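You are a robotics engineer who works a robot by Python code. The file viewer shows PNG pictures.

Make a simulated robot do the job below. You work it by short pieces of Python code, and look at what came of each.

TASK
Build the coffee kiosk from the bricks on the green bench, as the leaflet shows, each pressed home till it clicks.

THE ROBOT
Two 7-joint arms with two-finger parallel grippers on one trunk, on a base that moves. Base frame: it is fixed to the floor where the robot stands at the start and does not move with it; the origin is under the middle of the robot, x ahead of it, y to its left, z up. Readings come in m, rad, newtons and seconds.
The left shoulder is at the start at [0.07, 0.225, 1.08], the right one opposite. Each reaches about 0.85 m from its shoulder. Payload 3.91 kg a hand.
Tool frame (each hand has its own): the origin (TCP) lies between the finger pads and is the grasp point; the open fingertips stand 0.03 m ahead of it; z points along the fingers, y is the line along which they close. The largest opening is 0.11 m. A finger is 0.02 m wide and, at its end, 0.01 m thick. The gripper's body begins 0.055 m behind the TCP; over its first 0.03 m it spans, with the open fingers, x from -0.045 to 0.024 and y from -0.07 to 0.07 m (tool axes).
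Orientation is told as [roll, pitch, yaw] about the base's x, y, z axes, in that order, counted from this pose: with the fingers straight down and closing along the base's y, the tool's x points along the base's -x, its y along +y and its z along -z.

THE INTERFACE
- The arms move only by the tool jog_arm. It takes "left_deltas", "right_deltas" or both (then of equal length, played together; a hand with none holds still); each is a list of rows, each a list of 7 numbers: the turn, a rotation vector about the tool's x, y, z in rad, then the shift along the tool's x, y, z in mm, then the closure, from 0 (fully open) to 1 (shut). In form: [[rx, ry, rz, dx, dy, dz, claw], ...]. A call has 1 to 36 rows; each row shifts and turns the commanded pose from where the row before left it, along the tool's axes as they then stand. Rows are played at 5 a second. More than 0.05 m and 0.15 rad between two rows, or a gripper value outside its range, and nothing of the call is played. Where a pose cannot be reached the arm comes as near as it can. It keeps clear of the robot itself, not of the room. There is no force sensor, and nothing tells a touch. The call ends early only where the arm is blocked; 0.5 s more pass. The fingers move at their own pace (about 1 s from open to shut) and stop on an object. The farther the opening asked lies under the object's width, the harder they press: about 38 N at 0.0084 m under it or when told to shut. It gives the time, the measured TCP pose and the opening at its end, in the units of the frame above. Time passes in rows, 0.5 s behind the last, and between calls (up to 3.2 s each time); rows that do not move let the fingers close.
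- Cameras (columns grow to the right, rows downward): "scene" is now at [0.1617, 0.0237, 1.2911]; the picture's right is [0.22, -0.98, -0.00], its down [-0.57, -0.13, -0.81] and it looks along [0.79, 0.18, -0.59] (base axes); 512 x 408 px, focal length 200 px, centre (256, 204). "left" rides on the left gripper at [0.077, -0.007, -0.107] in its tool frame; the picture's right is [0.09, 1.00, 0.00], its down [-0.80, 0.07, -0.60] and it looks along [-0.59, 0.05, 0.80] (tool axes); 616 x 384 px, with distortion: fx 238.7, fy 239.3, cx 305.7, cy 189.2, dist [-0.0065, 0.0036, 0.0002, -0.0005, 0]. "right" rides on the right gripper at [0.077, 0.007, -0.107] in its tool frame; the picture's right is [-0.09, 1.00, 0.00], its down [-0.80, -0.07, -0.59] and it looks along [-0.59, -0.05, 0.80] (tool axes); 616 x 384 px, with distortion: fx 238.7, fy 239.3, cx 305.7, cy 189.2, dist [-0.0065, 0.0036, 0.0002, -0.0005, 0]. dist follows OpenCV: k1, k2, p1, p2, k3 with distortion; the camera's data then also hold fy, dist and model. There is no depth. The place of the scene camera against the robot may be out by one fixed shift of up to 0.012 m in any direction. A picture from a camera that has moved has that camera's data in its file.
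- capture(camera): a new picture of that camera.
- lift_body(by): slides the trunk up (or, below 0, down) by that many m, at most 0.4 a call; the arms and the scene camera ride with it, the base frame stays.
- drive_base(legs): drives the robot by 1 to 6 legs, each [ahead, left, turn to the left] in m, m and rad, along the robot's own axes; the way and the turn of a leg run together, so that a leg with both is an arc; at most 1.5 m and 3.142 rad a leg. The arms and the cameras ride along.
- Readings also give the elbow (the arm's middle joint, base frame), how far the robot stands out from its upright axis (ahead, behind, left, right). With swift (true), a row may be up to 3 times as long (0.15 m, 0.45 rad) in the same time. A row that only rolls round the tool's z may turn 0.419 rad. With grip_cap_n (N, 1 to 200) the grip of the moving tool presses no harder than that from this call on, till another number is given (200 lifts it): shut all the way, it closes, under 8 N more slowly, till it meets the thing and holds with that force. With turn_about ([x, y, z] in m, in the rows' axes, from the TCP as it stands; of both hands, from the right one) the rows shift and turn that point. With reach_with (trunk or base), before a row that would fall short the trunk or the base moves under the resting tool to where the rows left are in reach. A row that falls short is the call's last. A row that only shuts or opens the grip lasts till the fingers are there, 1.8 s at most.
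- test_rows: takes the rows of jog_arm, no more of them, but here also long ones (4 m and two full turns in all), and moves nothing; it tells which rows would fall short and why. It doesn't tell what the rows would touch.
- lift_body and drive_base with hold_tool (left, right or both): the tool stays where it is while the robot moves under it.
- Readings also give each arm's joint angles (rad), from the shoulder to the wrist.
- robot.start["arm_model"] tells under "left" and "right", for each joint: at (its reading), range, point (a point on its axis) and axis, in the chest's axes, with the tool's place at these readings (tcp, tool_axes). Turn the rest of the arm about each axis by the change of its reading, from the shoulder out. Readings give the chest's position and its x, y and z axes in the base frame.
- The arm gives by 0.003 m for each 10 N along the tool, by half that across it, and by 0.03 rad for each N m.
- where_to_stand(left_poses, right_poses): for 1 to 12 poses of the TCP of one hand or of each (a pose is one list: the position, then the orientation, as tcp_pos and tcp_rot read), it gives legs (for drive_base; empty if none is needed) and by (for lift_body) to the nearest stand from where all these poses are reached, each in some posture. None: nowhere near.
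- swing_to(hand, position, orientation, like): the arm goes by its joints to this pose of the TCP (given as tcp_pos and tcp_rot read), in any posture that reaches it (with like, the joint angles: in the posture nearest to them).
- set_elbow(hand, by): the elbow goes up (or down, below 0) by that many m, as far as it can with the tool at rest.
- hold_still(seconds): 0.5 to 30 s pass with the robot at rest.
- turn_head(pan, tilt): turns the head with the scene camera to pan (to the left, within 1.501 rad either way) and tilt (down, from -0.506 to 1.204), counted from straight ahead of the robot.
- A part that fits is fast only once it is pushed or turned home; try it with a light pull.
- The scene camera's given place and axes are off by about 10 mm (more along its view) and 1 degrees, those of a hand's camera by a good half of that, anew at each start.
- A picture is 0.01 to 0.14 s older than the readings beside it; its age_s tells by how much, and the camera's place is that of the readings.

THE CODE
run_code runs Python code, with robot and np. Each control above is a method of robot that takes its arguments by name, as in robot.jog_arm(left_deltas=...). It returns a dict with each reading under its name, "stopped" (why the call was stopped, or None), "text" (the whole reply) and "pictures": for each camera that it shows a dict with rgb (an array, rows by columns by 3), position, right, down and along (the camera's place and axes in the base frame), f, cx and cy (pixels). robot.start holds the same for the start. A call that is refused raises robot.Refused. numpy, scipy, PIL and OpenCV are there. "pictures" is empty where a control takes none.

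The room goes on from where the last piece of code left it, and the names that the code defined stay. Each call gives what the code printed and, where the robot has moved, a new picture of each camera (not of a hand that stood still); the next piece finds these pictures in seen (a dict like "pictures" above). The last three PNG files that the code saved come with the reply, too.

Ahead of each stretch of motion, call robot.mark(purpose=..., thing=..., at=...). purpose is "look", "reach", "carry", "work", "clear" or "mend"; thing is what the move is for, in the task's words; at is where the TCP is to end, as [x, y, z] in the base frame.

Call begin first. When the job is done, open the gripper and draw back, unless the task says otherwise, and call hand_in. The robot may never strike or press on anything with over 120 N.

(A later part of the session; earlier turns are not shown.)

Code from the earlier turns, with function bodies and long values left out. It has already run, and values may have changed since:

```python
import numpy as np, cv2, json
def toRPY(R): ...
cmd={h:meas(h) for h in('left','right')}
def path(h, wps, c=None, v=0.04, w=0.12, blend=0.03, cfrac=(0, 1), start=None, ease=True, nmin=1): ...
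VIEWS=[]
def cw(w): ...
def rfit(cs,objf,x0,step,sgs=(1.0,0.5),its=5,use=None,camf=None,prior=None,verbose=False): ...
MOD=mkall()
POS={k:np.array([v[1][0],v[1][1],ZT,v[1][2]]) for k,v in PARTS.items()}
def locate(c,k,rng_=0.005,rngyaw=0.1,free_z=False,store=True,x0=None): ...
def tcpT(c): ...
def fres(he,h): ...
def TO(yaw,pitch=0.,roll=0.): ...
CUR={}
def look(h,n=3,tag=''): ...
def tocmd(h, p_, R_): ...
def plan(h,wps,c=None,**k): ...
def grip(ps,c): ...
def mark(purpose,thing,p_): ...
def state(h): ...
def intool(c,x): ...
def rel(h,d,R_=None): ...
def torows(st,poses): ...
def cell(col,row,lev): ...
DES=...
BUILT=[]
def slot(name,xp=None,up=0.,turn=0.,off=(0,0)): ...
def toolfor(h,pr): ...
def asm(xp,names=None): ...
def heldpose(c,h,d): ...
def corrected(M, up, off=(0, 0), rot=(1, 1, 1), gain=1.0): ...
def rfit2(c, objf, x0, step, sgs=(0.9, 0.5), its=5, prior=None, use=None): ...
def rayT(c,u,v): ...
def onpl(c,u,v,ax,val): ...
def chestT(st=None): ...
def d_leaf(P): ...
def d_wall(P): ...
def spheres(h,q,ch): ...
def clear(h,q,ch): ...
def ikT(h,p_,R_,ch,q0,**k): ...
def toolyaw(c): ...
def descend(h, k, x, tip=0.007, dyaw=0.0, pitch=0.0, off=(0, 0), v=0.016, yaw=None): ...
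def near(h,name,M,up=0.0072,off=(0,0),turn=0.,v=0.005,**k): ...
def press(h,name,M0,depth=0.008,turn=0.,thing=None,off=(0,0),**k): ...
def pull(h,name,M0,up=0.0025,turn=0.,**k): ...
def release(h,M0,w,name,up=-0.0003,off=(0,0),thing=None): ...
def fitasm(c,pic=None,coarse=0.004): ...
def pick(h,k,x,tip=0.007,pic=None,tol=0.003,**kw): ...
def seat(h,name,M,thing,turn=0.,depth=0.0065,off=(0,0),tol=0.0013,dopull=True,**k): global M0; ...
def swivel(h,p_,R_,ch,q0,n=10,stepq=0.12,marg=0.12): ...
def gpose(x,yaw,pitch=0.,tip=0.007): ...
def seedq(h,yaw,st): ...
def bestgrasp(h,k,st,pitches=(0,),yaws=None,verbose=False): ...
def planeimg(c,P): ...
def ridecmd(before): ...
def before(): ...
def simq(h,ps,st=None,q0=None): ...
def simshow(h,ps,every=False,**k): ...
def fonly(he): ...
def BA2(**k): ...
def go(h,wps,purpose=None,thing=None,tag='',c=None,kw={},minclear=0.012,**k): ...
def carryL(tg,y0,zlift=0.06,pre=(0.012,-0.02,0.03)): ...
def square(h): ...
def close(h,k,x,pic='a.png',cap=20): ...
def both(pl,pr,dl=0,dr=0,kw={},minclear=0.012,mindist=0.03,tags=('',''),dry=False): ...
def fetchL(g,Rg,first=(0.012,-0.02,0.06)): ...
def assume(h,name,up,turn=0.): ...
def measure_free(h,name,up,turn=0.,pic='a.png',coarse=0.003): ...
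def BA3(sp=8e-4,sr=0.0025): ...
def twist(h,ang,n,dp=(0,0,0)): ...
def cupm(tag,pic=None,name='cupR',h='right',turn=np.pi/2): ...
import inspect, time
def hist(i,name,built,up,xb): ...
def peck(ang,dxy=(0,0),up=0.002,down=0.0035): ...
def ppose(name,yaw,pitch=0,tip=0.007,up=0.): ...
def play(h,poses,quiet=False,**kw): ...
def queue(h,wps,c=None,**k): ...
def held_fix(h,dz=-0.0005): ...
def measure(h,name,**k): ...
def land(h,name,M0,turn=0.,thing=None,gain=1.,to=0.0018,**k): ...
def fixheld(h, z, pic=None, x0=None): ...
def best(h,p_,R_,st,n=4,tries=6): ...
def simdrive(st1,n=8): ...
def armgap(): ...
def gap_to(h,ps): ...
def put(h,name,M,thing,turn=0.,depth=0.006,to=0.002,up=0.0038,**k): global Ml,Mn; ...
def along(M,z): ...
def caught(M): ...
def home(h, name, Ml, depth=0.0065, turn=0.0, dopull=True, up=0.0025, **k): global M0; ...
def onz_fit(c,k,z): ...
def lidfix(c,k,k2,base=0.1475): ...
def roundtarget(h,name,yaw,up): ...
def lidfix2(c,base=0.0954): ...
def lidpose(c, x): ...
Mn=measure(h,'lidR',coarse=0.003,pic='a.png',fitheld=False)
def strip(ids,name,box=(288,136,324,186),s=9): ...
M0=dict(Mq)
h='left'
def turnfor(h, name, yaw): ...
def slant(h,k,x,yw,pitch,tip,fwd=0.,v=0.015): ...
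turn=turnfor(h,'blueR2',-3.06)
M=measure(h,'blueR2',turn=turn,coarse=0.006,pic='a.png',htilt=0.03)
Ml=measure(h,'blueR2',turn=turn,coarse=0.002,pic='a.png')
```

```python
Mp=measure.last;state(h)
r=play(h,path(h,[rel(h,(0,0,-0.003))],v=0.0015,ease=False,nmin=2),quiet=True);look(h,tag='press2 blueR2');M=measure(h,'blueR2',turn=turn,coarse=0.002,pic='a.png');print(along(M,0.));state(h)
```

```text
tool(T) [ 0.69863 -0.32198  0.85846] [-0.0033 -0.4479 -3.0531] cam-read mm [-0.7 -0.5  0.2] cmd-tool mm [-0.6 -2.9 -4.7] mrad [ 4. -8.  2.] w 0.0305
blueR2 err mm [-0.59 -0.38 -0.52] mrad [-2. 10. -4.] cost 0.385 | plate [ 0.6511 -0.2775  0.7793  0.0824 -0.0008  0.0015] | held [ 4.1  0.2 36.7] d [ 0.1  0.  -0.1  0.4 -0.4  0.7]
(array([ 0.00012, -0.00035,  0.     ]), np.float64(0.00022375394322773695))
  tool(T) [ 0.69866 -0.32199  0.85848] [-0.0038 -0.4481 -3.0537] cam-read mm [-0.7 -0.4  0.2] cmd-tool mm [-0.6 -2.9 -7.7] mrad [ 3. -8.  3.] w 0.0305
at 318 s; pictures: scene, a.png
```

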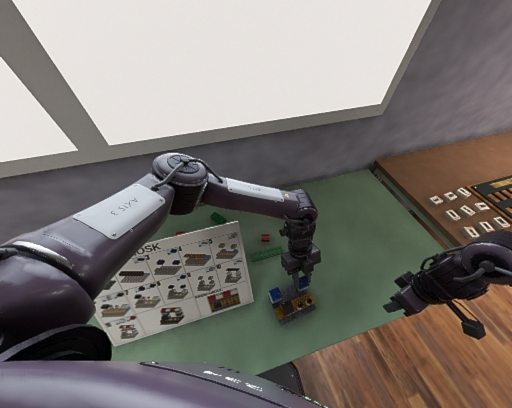

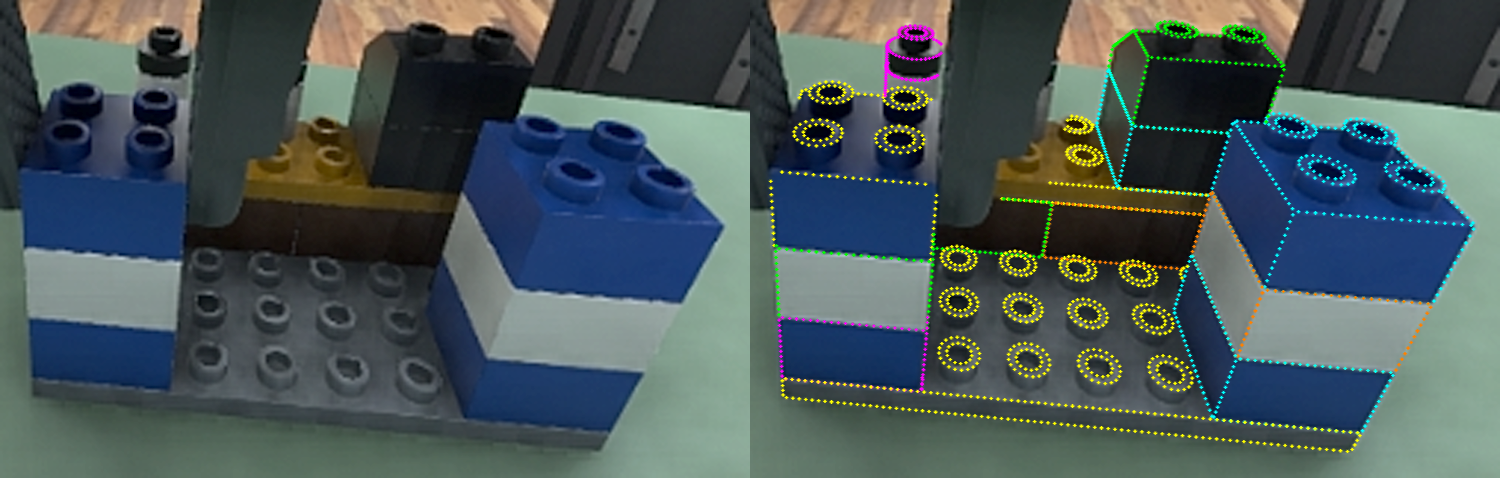

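```python
M=pull(h,'blueR2',M0,up=0.0035,turn=turn,pic='b.png',ptilt=0.01)
if M['e'][2]<0.0003:
    release(h,M0,0.041,'blueR2',thing='blue 2x2 brick')
c=look(h,n=8,tag='rel blueR2 b')
ABOVE={'brownR':[],'brownL':[],'orange':['k22','ks','cupL','cupR','lidL','lidR'],'k22':['ks'],'ks':[],'cupL':['lidL'],'cupR':['lidR'],'lidL':[],'lidR':[],
 'blueL1':['whiteL1','blueL2','whiteL2'],'whiteL1':['blueL2','whiteL2'],'blueL2':['whiteL2'],'whiteL2':[],'blueR1':['whiteR1','blueR2','whiteR2'],'whiteR1':['blueR2','whiteR2'],'blueR2':['whiteR2'],'whiteR2':[],'green':['s0','s1','s2','s3'],'s0':[],'s1':[],'s2':[],'s3':[]}
ABOVE['counter']=['brownR','brownL','orange']+ABOVE['orange']
def seam(c,name,xp,built=None):
    built=list(BUILT if built is None else built);up=[n for n in built if n==name or n in ABOVE[name]];lo=[n for n in built if n not in up]
    def objs(x,c=None):
        o=asm(x[:6],lo)
        for n in up: o.append((MOD[DES[n][0]],slot(n,x[:6],up=x[6]),DES[n][3]))
        return o
    x,cost,sd=rfit(c,objs,np.r_[xp,0],[3e-4,3e-4,5e-4,0.006,0.008,0.008,3e-4],sgs=(0.6,),its=4);return round(x[6]*1000,2),cost,sd[-1]
t0=time.time();xp=fitasm(c,pic='a.png',coarse=0.002)
for n in ('orange','counter','blueR2'): print(n,seam(c,n,xp),round(time.time()-t0))
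```

```text
blueR2 err mm [-0.51 -0.36 -0.4 ] mrad [-3.  7. -2.] cost 0.388 | plate [ 0.6506 -0.2775  0.7824  0.081  -0.0002 -0.006 ] | held [ 4.1  0.2 36.7] d [ 0.   0.  -0.  -0.6 -0.1 -0. ]
  hand rose mm 3.1 3.6
released blueR2 w 0.0408 t 320.6
assembly [ 0.6507 -0.2778  0.7795  0.0795 -0.0005  0.0002] 0.399
orange (np.float64(0.23), 0.364, np.float64(0.03)) 84
counter (np.float64(0.21), 0.364, np.float64(0.03)) 156
blueR2 (np.float64(-0.02), 0.364, np.float64(0.02)) 176
at 321 s; pictures: scene, left, b.png, a.png
```

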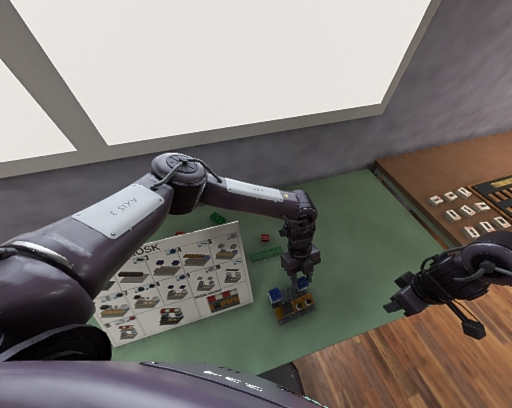

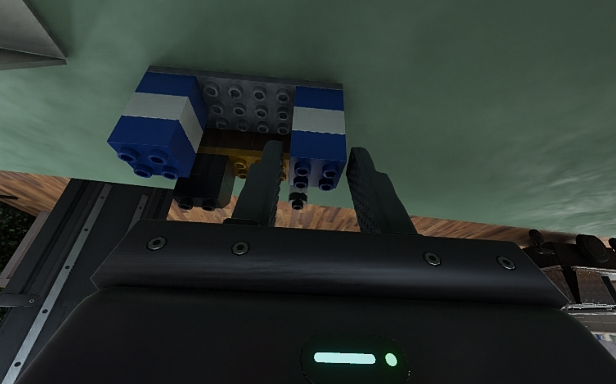

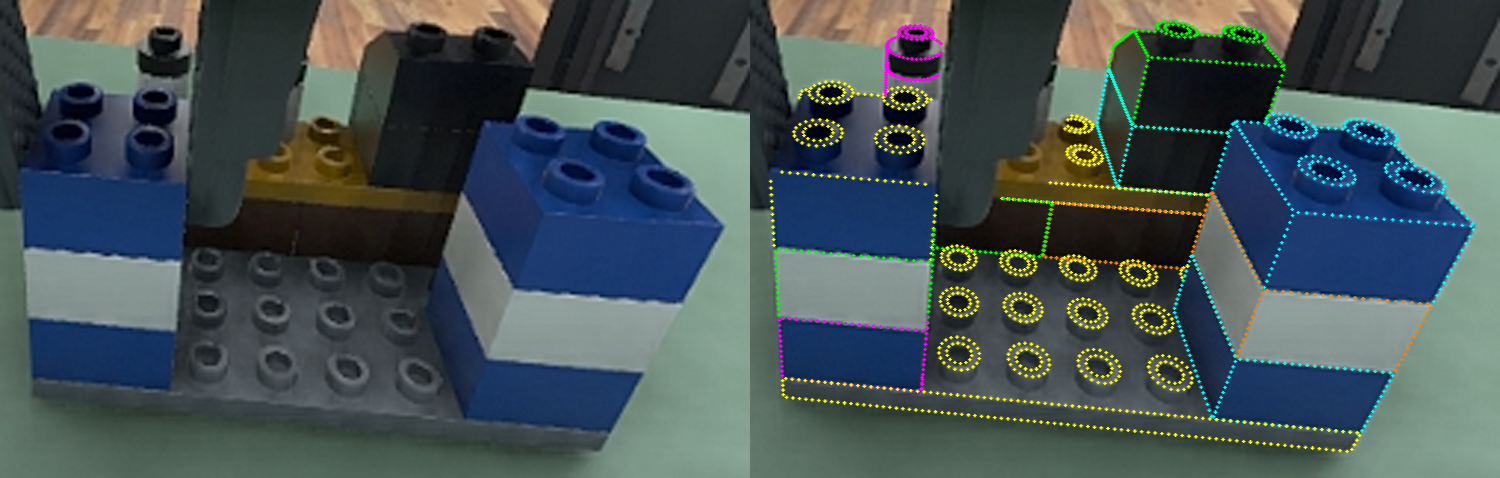

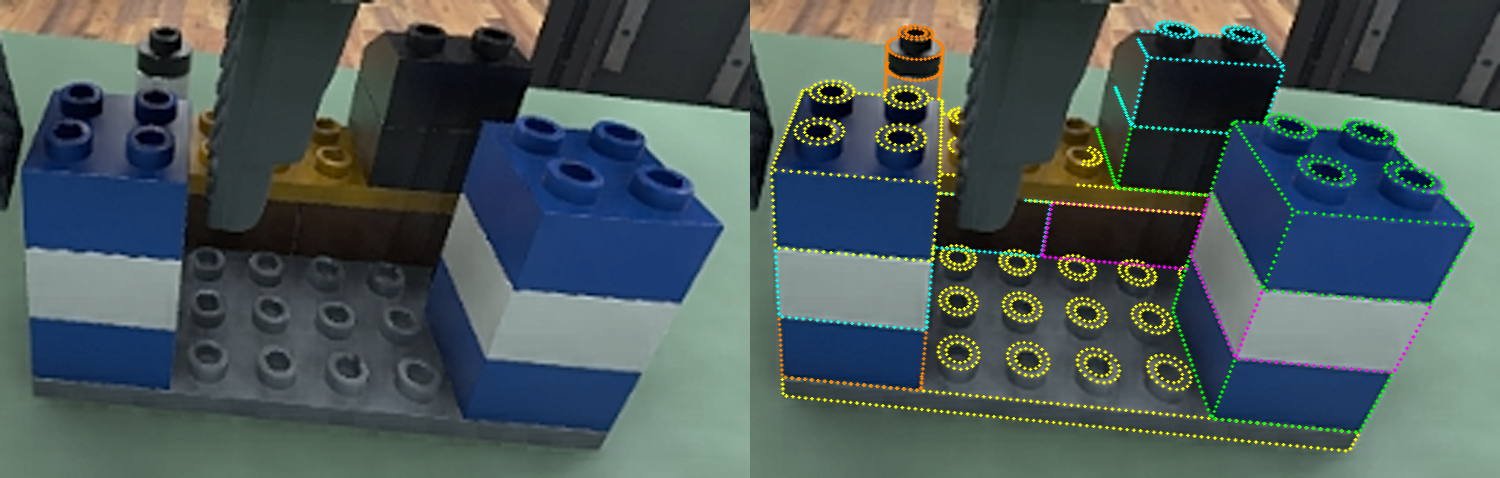

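```python
exec(inspect.getsource(rfit2).replace('G==8','G>=8'),globals())
ORDER=list(BUILT);print(ORDER)
def seam(c,name,xp,built=None,sgs=(0.6,)):
    built=list(BUILT if built is None else built);up=[n for n in built if n==name or n in ABOVE[name]];lo=[n for n in built if n not in up]
    def objs(x,c=None):
        o=asm(x[:6],lo)
        for n in up: o.append((MOD[DES[n][0]],slot(n,x[:6],up=x[6]),DES[n][3]+8))
        return o
    x,cost,sd=rfit2(c,objs,np.r_[xp,0],[3e-4,3e-4,5e-4,0.006,0.008,0.008,3e-4],sgs=sgs,its=5);return round(float(x[6])*1000,2)
sv=(list(BUILT),POS['base'].copy());t0=time.time()
try:
  for tag,lastp,xb in (('rel blueR2 b','blueR2',[0.6507,-0.2778,0.7795,0.08]),('rel blueL2','blueL2',[0.651,-0.2778,0.7795,0.082]),('rel lidR','lidR',[0.6516,-0.2767,0.7795,0.0837]),('rel ks','ks',[0.651,-0.278,0.7795,0.083]),('rel k22','k22',[0.6517,-0.277,0.7795,0.078]),('at L2','lidR',[0.651,-0.2782,0.7792,0.084]),('rel cupR','cupR',[0.6514,-0.2765,0.7796,0.08])):
    v=[a for a in VIEWS if a['tag']==tag][0];BUILT[:]=ORDER[:ORDER.index(lastp)+1];POS['base']=np.array(xb);xp=fitasm(v,coarse=0.002)
    print(tag,v['h'],{n:seam(v,n,xp) for n in ('orange','whiteR1','whiteL1','k22') if n in BUILT},round(time.time()-t0))
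finally:
    BUILT[:]=sv[0];POS['base']=sv[1]
```

```text
['brownR', 'brownL', 'blueR1', 'blueL1', 'orange', 'whiteR1', 'whiteL1', 'cupR', 'k22', 'cupL', 'ks', 'lidL', 'lidR', 'blueL2', 'blueR2']
assembly [ 0.6507 -0.2778  0.7795  0.0796 -0.0005  0.0001] 0.399
rel blueR2 b left {'orange': 0.07, 'whiteR1': -0.1, 'whiteL1': 0.03, 'k22': 0.02} 32
assembly [ 0.6502 -0.2778  0.7797  0.0853  0.0001  0.0014] 0.333
rel blueL2 left {'orange': -0.11, 'whiteR1': -0.04, 'whiteL1': 0.55, 'k22': -0.77} 67
assembly [ 0.6517 -0.2767  0.7795  0.0837  0.0014 -0.0003] 0.392
rel lidR right {'orange': 0.03, 'whiteR1': 0.33, 'whiteL1': -0.0, 'k22': -0.42} 89
assembly [ 0.6517 -0.278   0.7797  0.0837 -0.0002  0.0017] 0.349
rel ks right {'orange': -0.06, 'whiteR1': 0.02, 'whiteL1': 0.39, 'k22': -0.23} 128
assembly [ 0.6521 -0.2774  0.7801  0.0807 -0.001   0.0027] 0.391
rel k22 left {'orange': -0.01, 'whiteR1': 0.12, 'whiteL1': -0.27, 'k22': -0.13} 165
assembly [ 0.651  -0.2782  0.7792  0.0841 -0.0016  0.0005] 0.39
at L2 left {'orange': -0.74, 'whiteR1': 0.68, 'whiteL1': -0.24, 'k22': -0.98} 181
assembly [ 0.6514 -0.2765  0.7796  0.0807  0.0017 -0.001 ] 0.381
rel cupR right {'orange': -0.18, 'whiteR1': 0.3, 'whiteL1': 0.02} 198
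at 321 s; pictures: none, as the robot has not moved
```

```python
h='left';tp,tR=tcpT(CUR[h]);xk=POS['white3'];yw=xk[3]-np.pi;g,Rg=gpose(xk,yw)
wp=[(tp-tR[:,2]*0.03+[0,0,0.006],tR),(tp+[0.05,0.0,0.06],TO(-2.95,-0.33)),(np.array([0.86,-0.31,0.94]),TO(-2.6,-0.12)),(np.array([0.978,-0.21,0.94]),TO(-2.15)),(g+[0.03,-0.045,0.08],Rg),(g+[0,0,0.04],Rg)]
assert gap_to(h,plan(h,wp,blend=0.033,v=0.042))>0.03
c=go(h,wp,'reach','white 2x2 brick','pre white3',c=cw(0.046),cfrac=(0.2,1),blend=0.033,v=0.042,minclear=0.02)
xk,cost=locate(c,'white3',0.006,0.06);xf_,co=locate(c,'white3',0.002,0.0,free_z=True,store=False,x0=xk);print(xk,cost,xf_,co,POS['white3'])
x4,co=locate(c,'white4',0.006,0.06,free_z=True,store=False);print(x4,co,POS['white4'])
xk=xf_.copy();xk[2]+=0.0006
x1=pick(h,'white3',xk,dyaw=-np.pi,pic='a.png')
```

```text
arm to arm 0.128
sim rows 18 max err 0.0 leaflet (np.float64(0.032), 'wrist') row 17 wall (np.float64(0.073), 'cam') row 9 end q [ 1.39  1.22 -2.07  1.71 -0.91 -0.15  0.7 ]
pre white3 rows 18 t 325.4 q [ 1.28  1.24 -1.95  1.7  -0.92 -0.17  0.66] clear 0.031 wrist 0.12 wrist
  tool(T) [0.93541 0.06082 0.85334] [-0.0003 -0.0025 -1.9174] cam-read mm [-0.8  0.8  0.8] cmd-tool mm [-1.6 -2.4  4.2] mrad [ 5. -3.  2.] w 0.0456
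[0.93313 0.06227 0.77924 1.22281] 0.354 [0.93313 0.06224 0.77919 1.22256] 0.353 [0.93323 0.06064 0.77924 1.2218 ]
[0.93053 0.13495 0.77868 0.78535] 0.327 [0.93021 0.13347 0.77924 0.79282]
white3 down: part from fingertips fwd,left,up mm [ 1.8  0.4 -8.4] yaw err -0.002 cost 0.381 cmd-tool [-2.6 -3.6  3.6]
white3 closed: w 0.0307 t 327.9 in tool mm [-1.6  0.  38.5] rot [ 0.008 -0.006 -3.138] cost 0.426
at 328 s; pictures: scene, left, a.png
```

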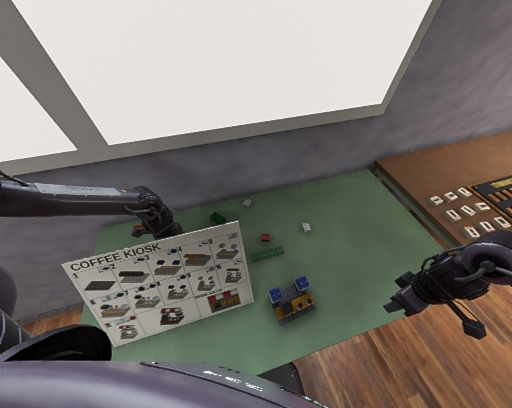

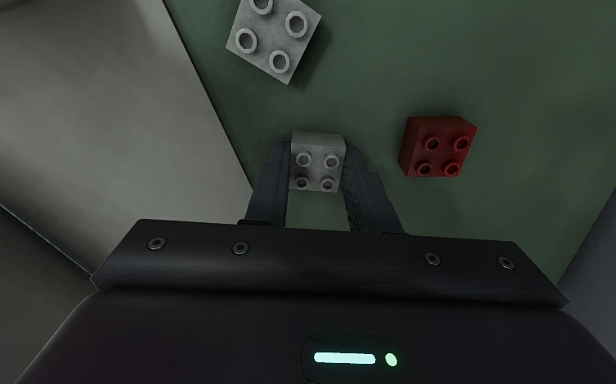

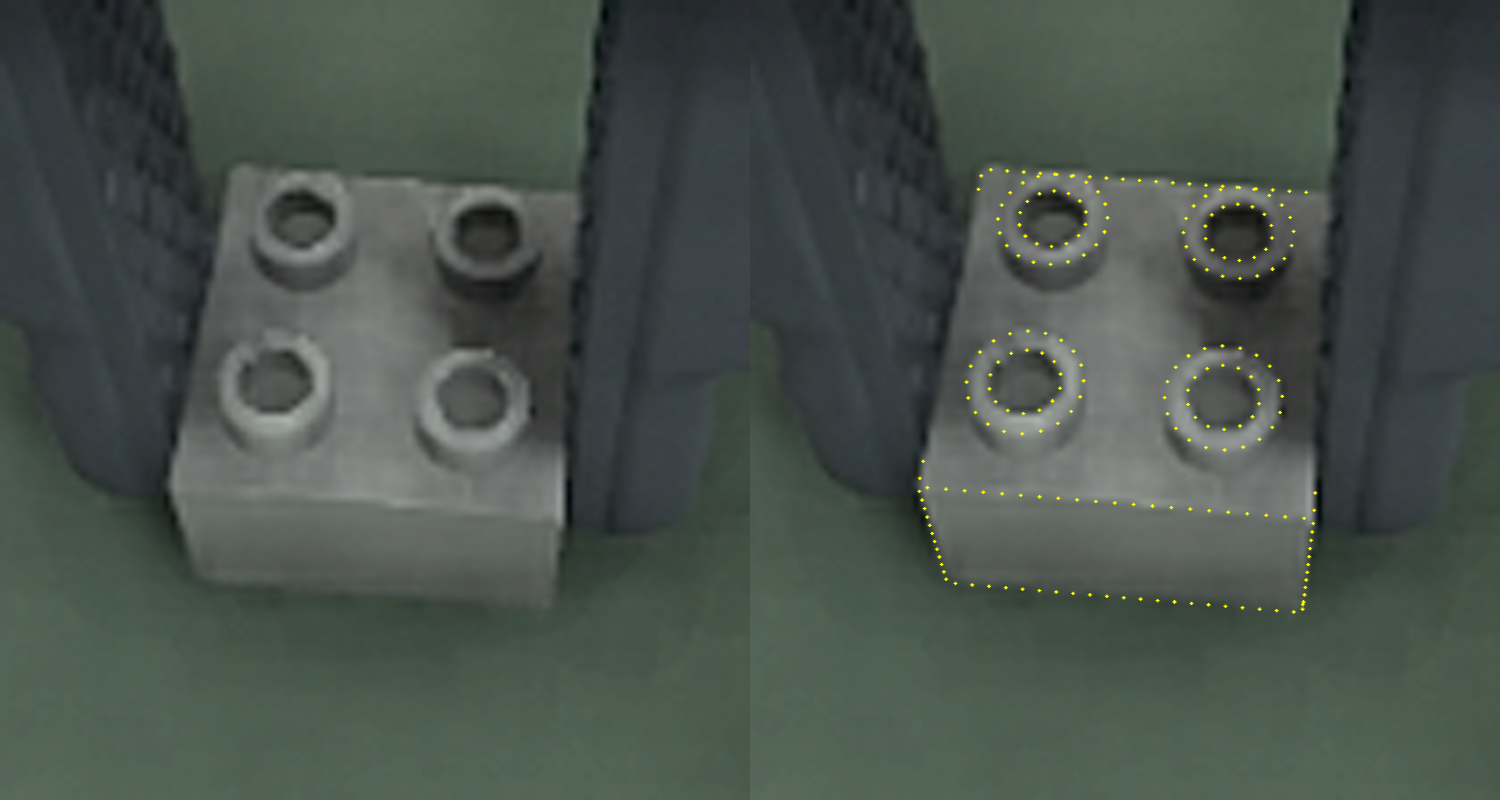

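```python
turn=turnfor(h,'whiteL2',-3.06);tg=toolfor(h,slot('whiteL2',up=0.02,turn=turn));print(turn,tg[0],toRPY(tg[1]))
tp,tR=tcpT(CUR[h])
wp=[(tp+[0.002,0,0.045],tR),(tp+[0.035,-0.045,0.085],tR),(np.array([0.978,-0.21,0.94]),TO(-2.25)),(np.array([0.845,-0.305,0.945]),TO(-2.8)),(tg[0]+[0.014,-0.022,0.026],tg[1]),tg]
c=go(h,wp,'carry','white 2x2 brick','hover whiteL2',kw=dict(grip_cap_n=200),blend=0.03,v=0.042,minclear=0.02)
M=measure(h,'whiteL2',turn=turn,coarse=0.006,pic='c.png')
if M['cost']<0.5 and np.linalg.norm(M['e'][:2])<0.008: M=put(h,'whiteL2',M,'white 2x2 brick',turn=turn,depth=0.007,up=0.0035,to=0.0012)
```

```text
0.0 [ 0.68049 -0.22693  0.90184] [ 0.       0.00492 -3.05918]
sim rows 20 max err 0.0 leaflet (np.float64(0.031), 'wrist') row 0 wall (np.float64(0.067), 'cam') row 8 end q [ 1.48  0.17 -2.02  1.83 -1.14 -0.22  0.74]
hover whiteL2 rows 20 t 333.0 q [ 1.42  0.22 -1.96  1.85 -1.2  -0.26  0.71] clear 0.048 cam 0.226 upper
  tool(T) [ 0.67992 -0.22764  0.90276] [ 0.001   0.0014 -3.0579] cam-read mm [-0.3 -1.2 -0.8] cmd-tool mm [-1.3 -3.5  2.7] mrad [ 0. -8. -1.] w 0.0303
whiteL2 err mm [-1.34 -1.26 21.59] mrad [-2.  9. -1.] cost 0.368 | plate [ 0.6514 -0.2769  0.7785  0.0812 -0.0003 -0.0007] | held [-1.9 -0.  38.6] d [-0.3 -0.   0.1  3.1 -1.2 -4.5]
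whiteL2 err mm [-2.31  0.29  6.86] mrad [-3.  7. -2.] cost 0.357 | plate [ 0.6523 -0.2764  0.7787  0.0818 -0.0002 -0.0014] | held [-2.1  0.1 38.9] d [-0.2  0.1  0.3  0.9 -0.6 -6.2]
whiteL2 err mm [ 0.81 -0.17  4.12] mrad [-1. 11. -6.] cost 0.362 | plate [ 0.6518 -0.2772  0.7799  0.0807  0.0001 -0.0009] | held [-1.9  0.  38.7] d [ 0.2 -0.1 -0.2  1.8 -0.4 -2.3]
  as if on the lead-in: off [ 0.3 -0.3] shift -1.47
Traceback (most recent call last):
  File "code170", line 6, in <module>
    if M['cost']<0.5 and np.linalg.norm(M['e'][:2])<0.008: M=put(h,'whiteL2',M,'white 2x2 brick',turn=turn,depth=0.007,up=0.0035,to=0.0012)
                                                             ~~~^^^^^^^^^^^^^^^^^^^^^^^^^^^^^^^^^^^^^^^^^^^^^^^^^^^^^^^^^^^^^^^^^^^^^^^^^^^
  File "code130", line 6, in put
    if not caught(Ml): raise RuntimeError('not caught')
                       ^^^^^^^^^^^^^^^^^^^^^^^^^^^^^^^^
RuntimeError: not caught
at 336 s; pictures: scene, left, c.png, a.png
```

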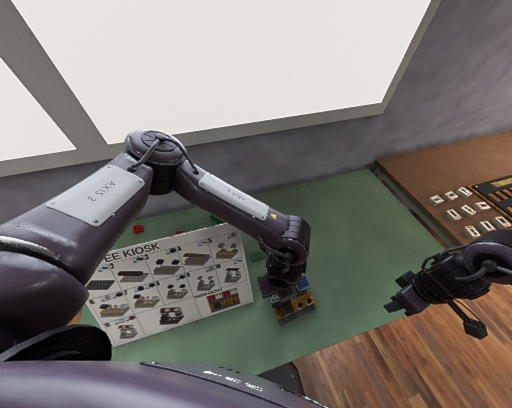

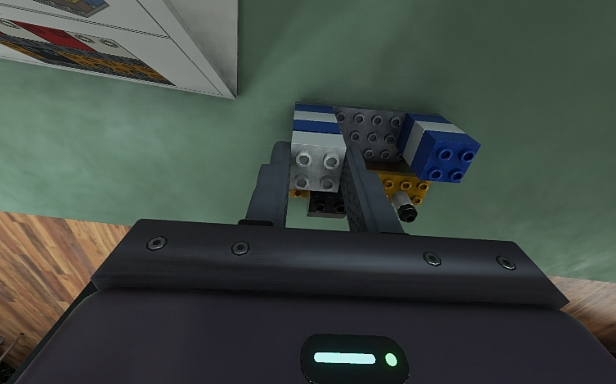

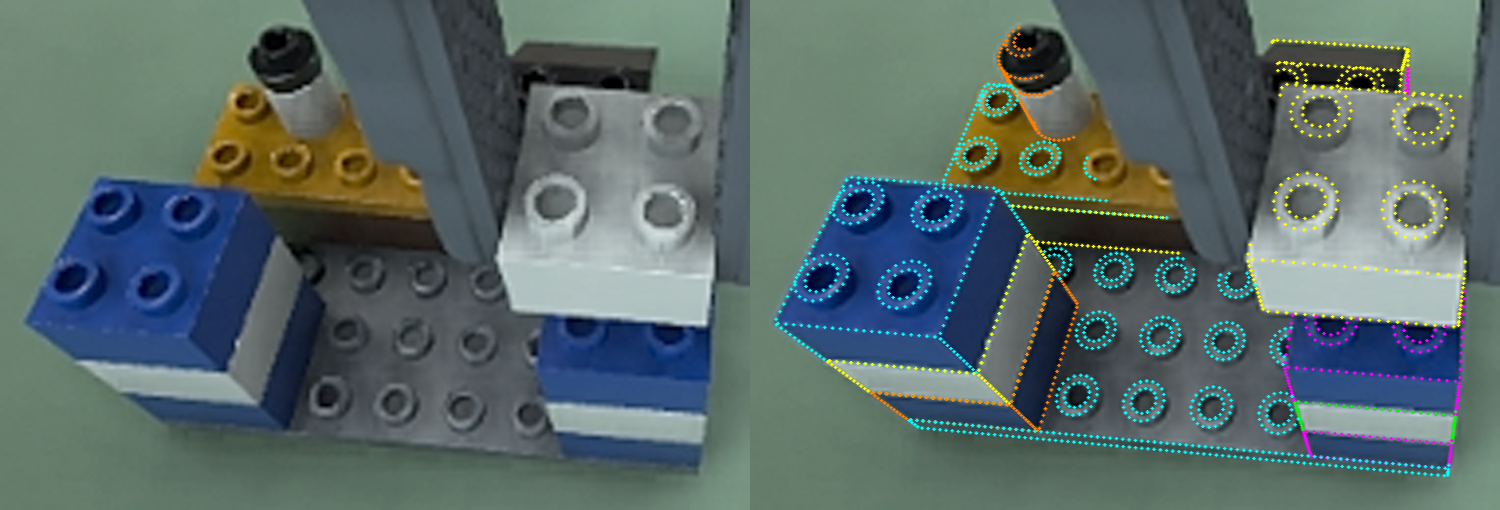

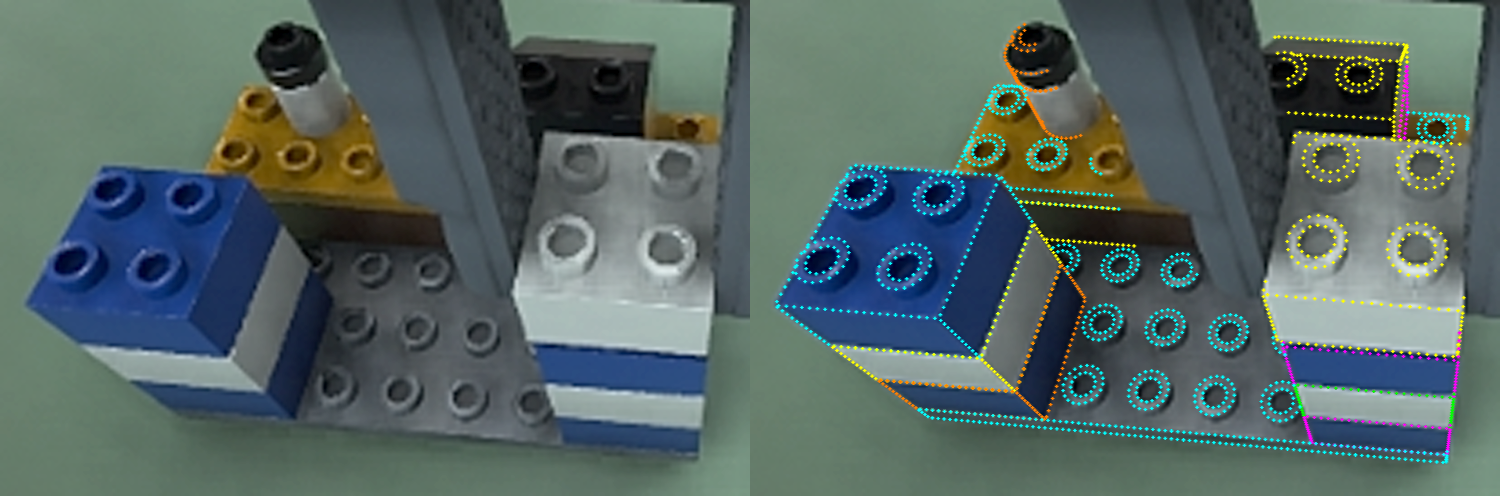

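```python
def slide(h,name,Ml,turn=0.,over=1.25,lift=0.0038,to=0.0018,**k):
    # from a stop on the stud tops: unload, slide to the middle, and down again
    e,_=along(Ml,0.0044);Mv=dict(Ml);Mv['e']=np.r_[e[:2]*over,Ml['to']+0.0044-Ml['e'][2]]
    b=corrected(Mv,lift,rot=(0,0,1));p0=np.r_[cmd[h][0][:2],b[0][2]];a=corrected(Mv,to,rot=(0,0,1))
    ps=[(p0,cmd[h][1],1.),((p0+b[0])/2,b[1],1.),(*b,1.),(*b,1.),(*a,1.)]
    r=play(h,ps,quiet=True);look(h,tag='slide '+name);M=measure(h,name,turn=turn,coarse=0.002,pic='a.png',**k);M['to']=to+Ml['e'][2]-0.0044;return M
Ml=slide(h,'whiteL2',Ml,turn=turn)
if caught(Ml): M=home(h,'whiteL2',Ml,turn=turn,depth=0.007,up=0.0035)
```

```text
whiteL2 err mm [ 0.05 -0.05  2.98] mrad [-3. 11. -4.] cost 0.353 | plate [ 0.651  -0.2774  0.7789  0.0816  0.0002 -0.0011] | held [-1.9  0.1 38.7] d [-0.   0.   0.   0.6 -0.3 -2.3]
  as if on the lead-in: off [ 0.12 -0.08] shift -0.33
whiteL2 err mm [-0.23 -0.09 -0.5 ] mrad [ 1. 15.  2.] cost 0.357 | plate [ 0.652  -0.2768  0.7802  0.0829  0.     -0.0007] | held [-2.2  0.1 38.9] d [-0.2  0.   0.2 -1.   0.  -5.2]
  dropped mm 3.48 off [ 0.04 -0.08]
whiteL2 err mm [-0.13 -0.12 -0.54] mrad [ 1. 20.  5.] cost 0.355 | plate [ 0.6497 -0.2763  0.7821  0.0839  0.0015 -0.0058] | held [-2.1  0.2 38.9] d [ 0.   0.1 -0.  -2.   0.3 -1.6]
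  hand rose mm 0.9 2.0
at 339 s; pictures: scene, a.png, b.png
```

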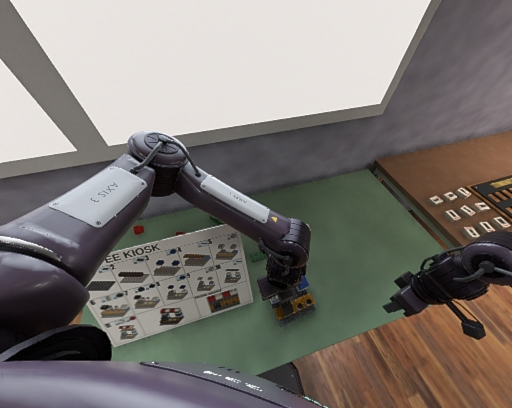

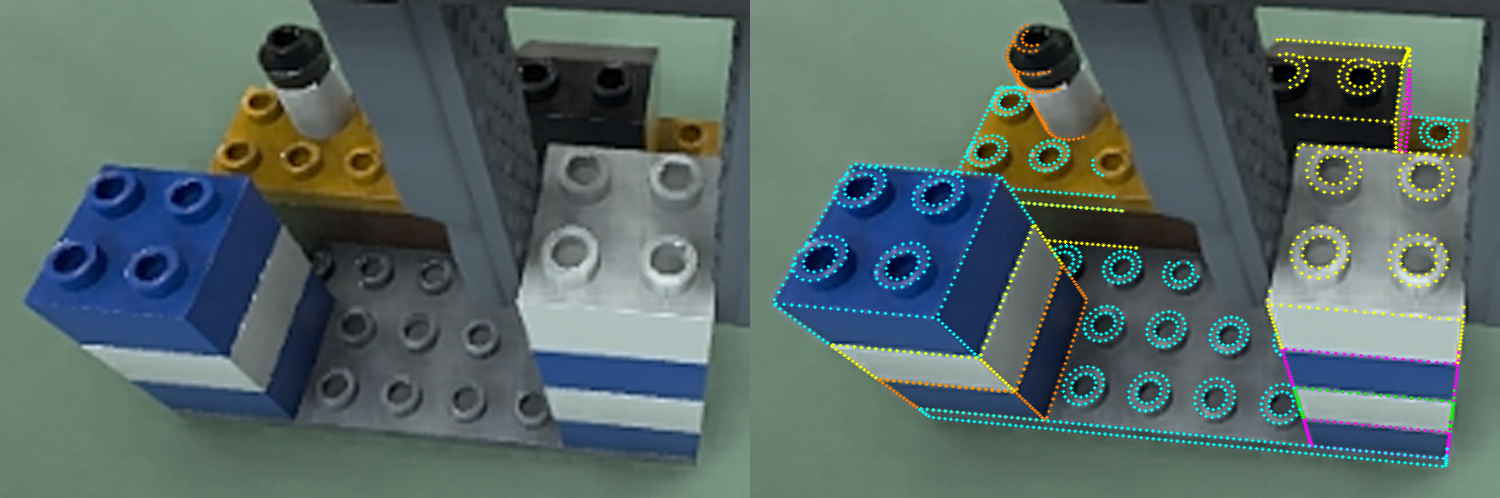

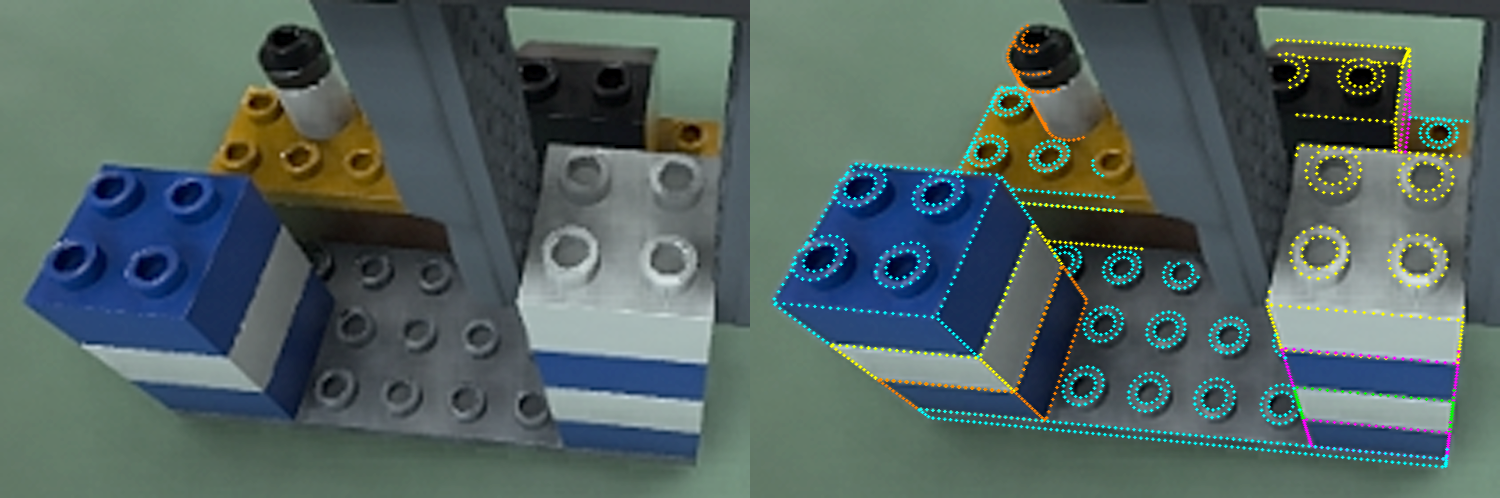

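```python
release(h,M0,0.041,'whiteL2',thing='white 2x2 brick')
tp,tR=tcpT(CUR[h]);POS['white4'][[0,1,3]]=[0.9305,0.1345,0.787];xk=POS['white4'];yw=xk[3]-1.5*np.pi;g,Rg=gpose(xk,yw)
wp=[(tp+[0,0,0.032],tR),(tp+[0.025,-0.028,0.052],tR),(np.array([0.845,-0.31,0.945]),TO(-3.06)),(np.array([0.972,-0.22,0.935]),TO(-3.15)),(np.array([0.97,0.0,0.91]),TO(-3.6)),(g+[0.018,-0.025,0.072],Rg),(g+[0,0,0.04],Rg)]
c=go(h,wp,'reach','white 2x2 brick','pre white4',c=cw(0.046),cfrac=(0.2,1),blend=0.03,v=0.042,minclear=0.02)
xk,cost=locate(c,'white4',0.006,0.06);xf_,co=locate(c,'white4',0.002,0.0,free_z=True,store=False,x0=xk);print(xk,cost,xf_,co,POS['white4'])
xk=xf_.copy();xk[2]+=0.0003
x1=pick(h,'white4',xk,dyaw=-1.5*np.pi,pic='a.png')
```

```text
released whiteL2 w 0.0414 t 339.9
sim rows 20 max err 0.0002 leaflet (np.float64(0.029), 'wrist') row 19 wall (np.float64(0.043), 'cam') row 9 end q [ 1.54  1.39 -2.29  1.73 -0.83 -0.11 -1.47]
pre white4 rows 20 t 344.9 q [ 1.48  1.42 -2.2   1.73 -0.85 -0.11 -1.5 ] clear 0.031 wrist 0.123 cam
  tool(T) [0.93236 0.13498 0.85829] [0.0083 0.0029 2.3559] cam-read mm [-1.5  0.4  1.3] cmd-tool mm [-1.  -3.5 -0.1] mrad [ 5. -7. -0.] w 0.0464
[0.92834 0.13329 0.77924 0.78687] 0.34 [0.92912 0.13292 0.78109 0.7867 ] 0.309 [0.9305  0.1345  0.77924 0.787  ]
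white4 down: part from fingertips fwd,left,up mm [ 0.1 -1.1 -6.7] yaw err -0.001 cost 0.363 cmd-tool [ 1.3 -2.5  3.2]
white4 closed: w 0.0305 t 347.7 in tool mm [ 0.2  0.1 36.2] rot [0.001 0.003 1.574] cost 0.494
at 348 s; pictures: scene, left, a.png
```

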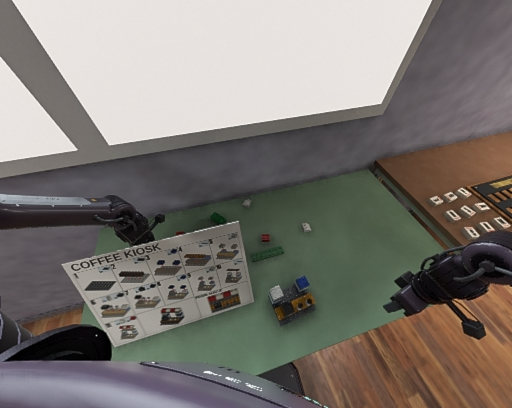

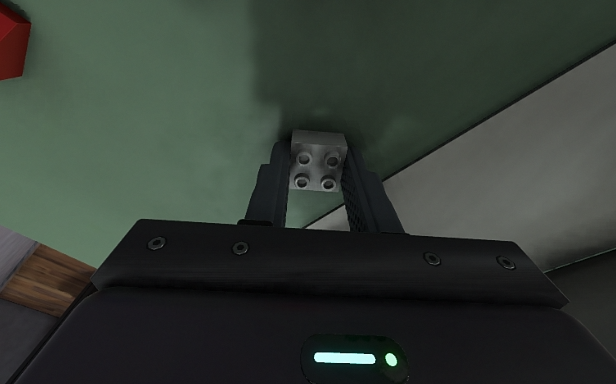

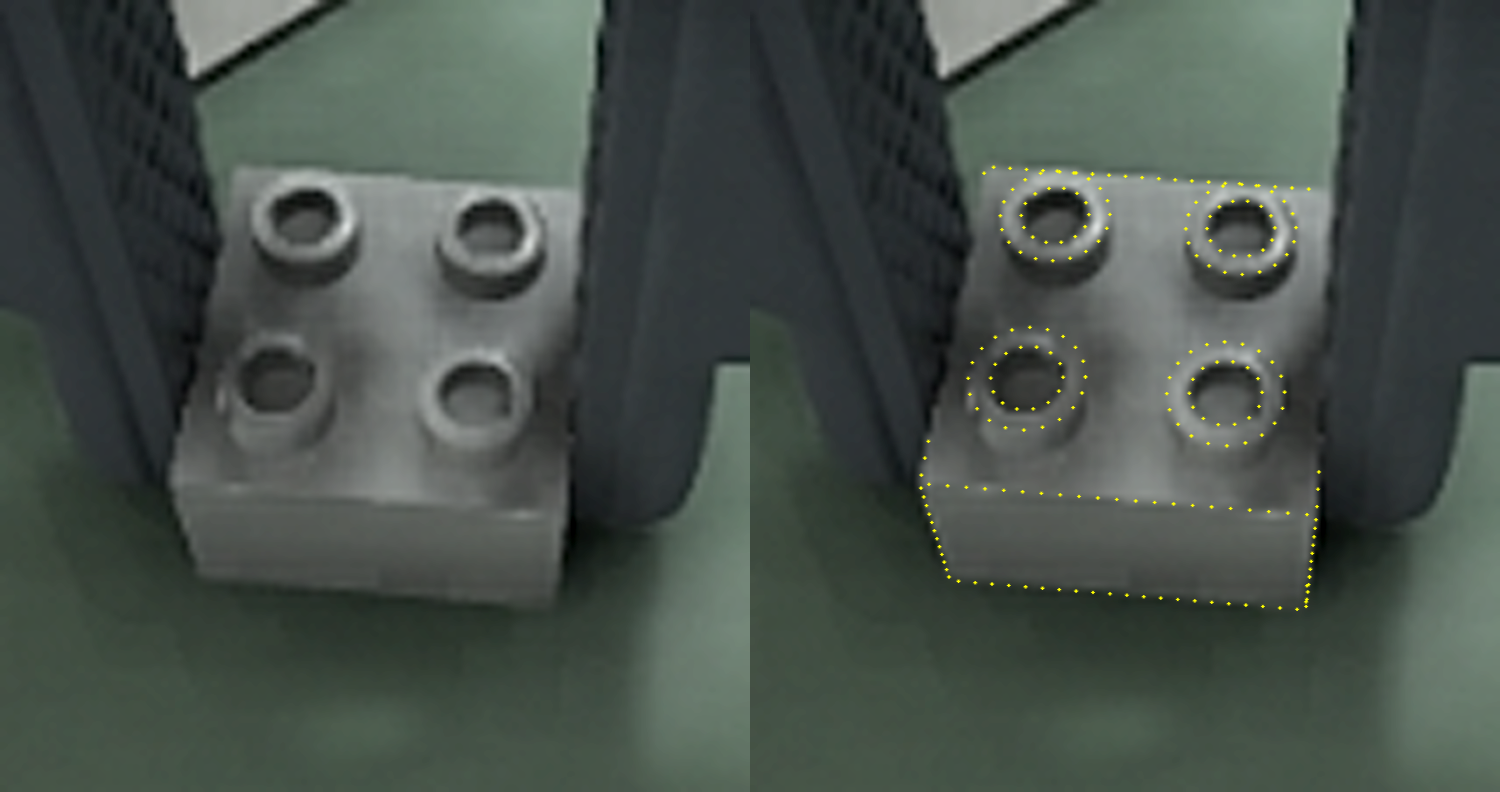

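```python
def put(h,name,M,thing,turn=0.,depth=0.007,to=0.0015,up=0.0038,**k):
    global Mn,Ml
    Mn=near(h,name,M,up=0.0072,turn=turn,pic=None,**k)
    if np.linalg.norm(Mn['e'][:2])>0.0028 or abs(Mn['er'][2])>0.025 or Mn['e'][2]<0.005: raise RuntimeError('not aligned')
    Ml=land(h,name,Mn,turn=turn,thing=thing,to=to,pic='a.png',gain=0.9,**k)
    if not caught(Ml): raise RuntimeError('not caught')
    return home(h,name,Ml,depth=depth,turn=turn,up=up,**k)
turn=turnfor(h,'whiteR2',-3.06);tg=toolfor(h,slot('whiteR2',up=0.02,turn=turn));print(turn,tg[0],toRPY(tg[1]))
tp,tR=tcpT(CUR[h])
wp=[(tp+[0.004,0,0.045],tR),(tp+[0.028,-0.04,0.08],tR),(np.array([0.972,0.0,0.915]),TO(-3.65)),(np.array([0.972,-0.22,0.935]),TO(-3.2)),(np.array([0.85,-0.32,0.945]),TO(-3.06)),(tg[0]+[0.018,-0.002,0.026],tg[1]),tg]
assert gap_to(h,plan(h,wp,blend=0.03,v=0.042))>0.03
c=go(h,wp,'carry','white 2x2 brick','hover whiteR2',kw=dict(grip_cap_n=200),blend=0.03,v=0.042,minclear=0.02)
M=measure(h,'whiteR2',turn=turn,coarse=0.006,pic='c.png')
if M['cost']<0.5 and np.linalg.norm(M['e'][:2])<0.008: M=put(h,'whiteR2',M,'white 2x2 brick',turn=turn)
```

```text
1.5707963267948966 [ 0.68769 -0.32193  0.90037] [ 0.      -0.00253 -3.0587 ]
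arm to arm 0.075
sim rows 20 max err 0.0002 leaflet (np.float64(0.028), 'wrist') row 0 wall (np.float64(0.041), 'cam') row 9 end q [ 1.44 -0.06 -1.97  1.43 -1.17 -0.08  0.6 ]
hover whiteR2 rows 20 t 352.7 q [ 1.36  0.   -1.87  1.45 -1.25 -0.17  0.55] clear 0.112 body 0.257 upper
  tool(T) [ 0.689   -0.32248  0.90296] [-0.0003 -0.0027 -3.065 ] cam-read mm [-1.7 -1.6  1.2] cmd-tool mm [-0.5 -2.5  0. ] mrad [ 3. -9.  6.] w 0.0302
whiteR2 err mm [ 2.64 -0.27 22.71] mrad [ -0.   6. -13.] cost 0.354 | plate [ 0.6504 -0.2774  0.7802  0.0854 -0.      0.0005] | held [ 0.1  0.1 36.1] d [-0.1  0.  -0.1  4.6 -0.8 -6. ]
whiteR2 err mm [-0.62  0.09  6.03] mrad [1. 5. 1.] cost 0.353 | plate [ 0.6505 -0.2763  0.7796  0.0862 -0.0007  0.0004] | held [ 0.1  0.1 36.1] d [-0.   0.   0.   1.5 -0.1 -5.5]
whiteR2 err mm [ 0.15 -0.39  3.4 ] mrad [-1. 10. -4.] cost 0.354 | plate [ 0.6506 -0.2772  0.7795  0.0894 -0.0019  0.0004] | held [ 0.1  0.  36.1] d [-0.  -0.   0.   0.6  0.  -4.2]
  as if on the lead-in: off [ 0.01 -0.46] shift -0.75
Traceback (most recent call last):
  File "code173", line 14, in <module>
    if M['cost']<0.5 and np.linalg.norm(M['e'][:2])<0.008: M=put(h,'whiteR2',M,'white 2x2 brick',turn=turn)
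                                                             ~~~^^^^^^^^^^^^^^^^^^^^^^^^^^^^^^^^^^^^^^^^^^^
  File "code173", line 6, in put
    if not caught(Ml): raise RuntimeError('not caught')
                       ^^^^^^^^^^^^^^^^^^^^^^^^^^^^^^^^
RuntimeError: not caught
at 355 s; pictures: scene, left, c.png, a.png
```

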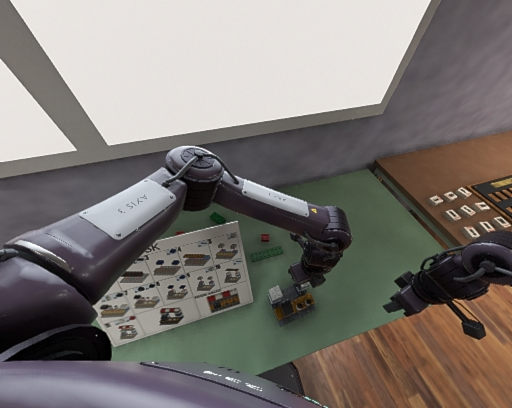

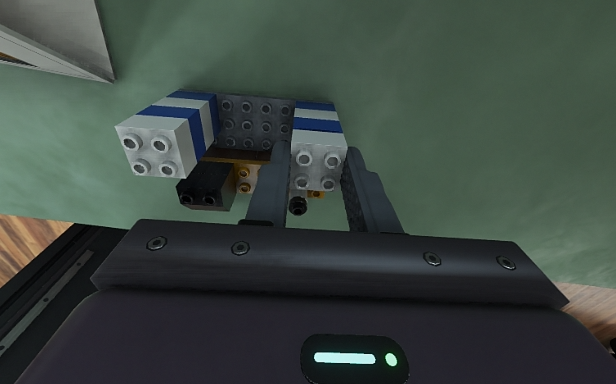

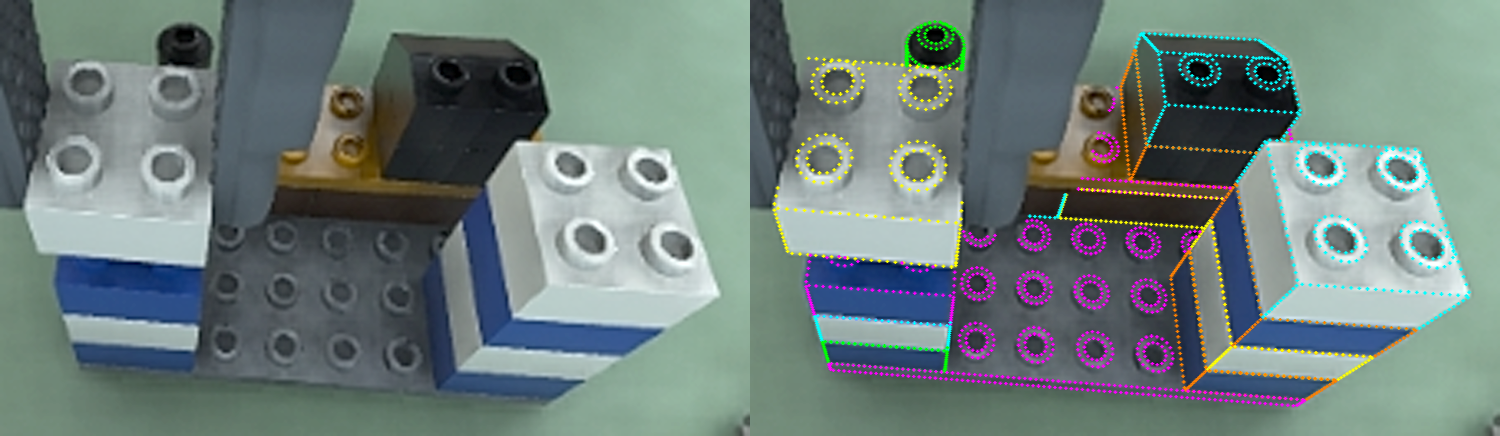

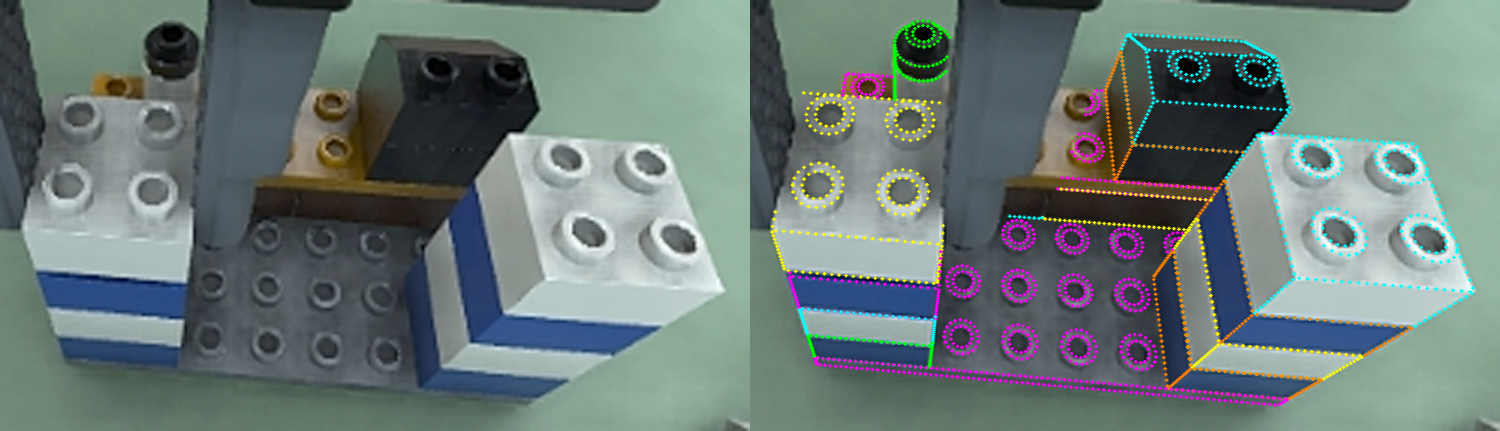

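```python
M=home(h,'whiteR2',Ml,turn=turn,depth=0.0075,up=0.0038)
```

```text
whiteR2 err mm [-0.04 -0.36  0.15] mrad [ 0. 10. -5.] cost 0.351 | plate [ 0.6502 -0.2774  0.7788  0.09   -0.      0.0009] | held [ 0.  -0.  36.2] d [-0.1 -0.1  0.  -0.1  0.3 -3.9]
  dropped mm 3.25 off [-0.1  -0.41]
whiteR2 err mm [-0.02 -0.4   0.27] mrad [ 1. 14. -5.] cost 0.349 | plate [ 0.6513 -0.2776  0.7839  0.0913 -0.0023 -0.0016] | held [ 0.   0.  36.1] d [-0.   0.  -0.  -0.   0.4 -3.2]
  hand rose mm 5.2 5.4
at 357 s; pictures: scene, a.png, b.png
```

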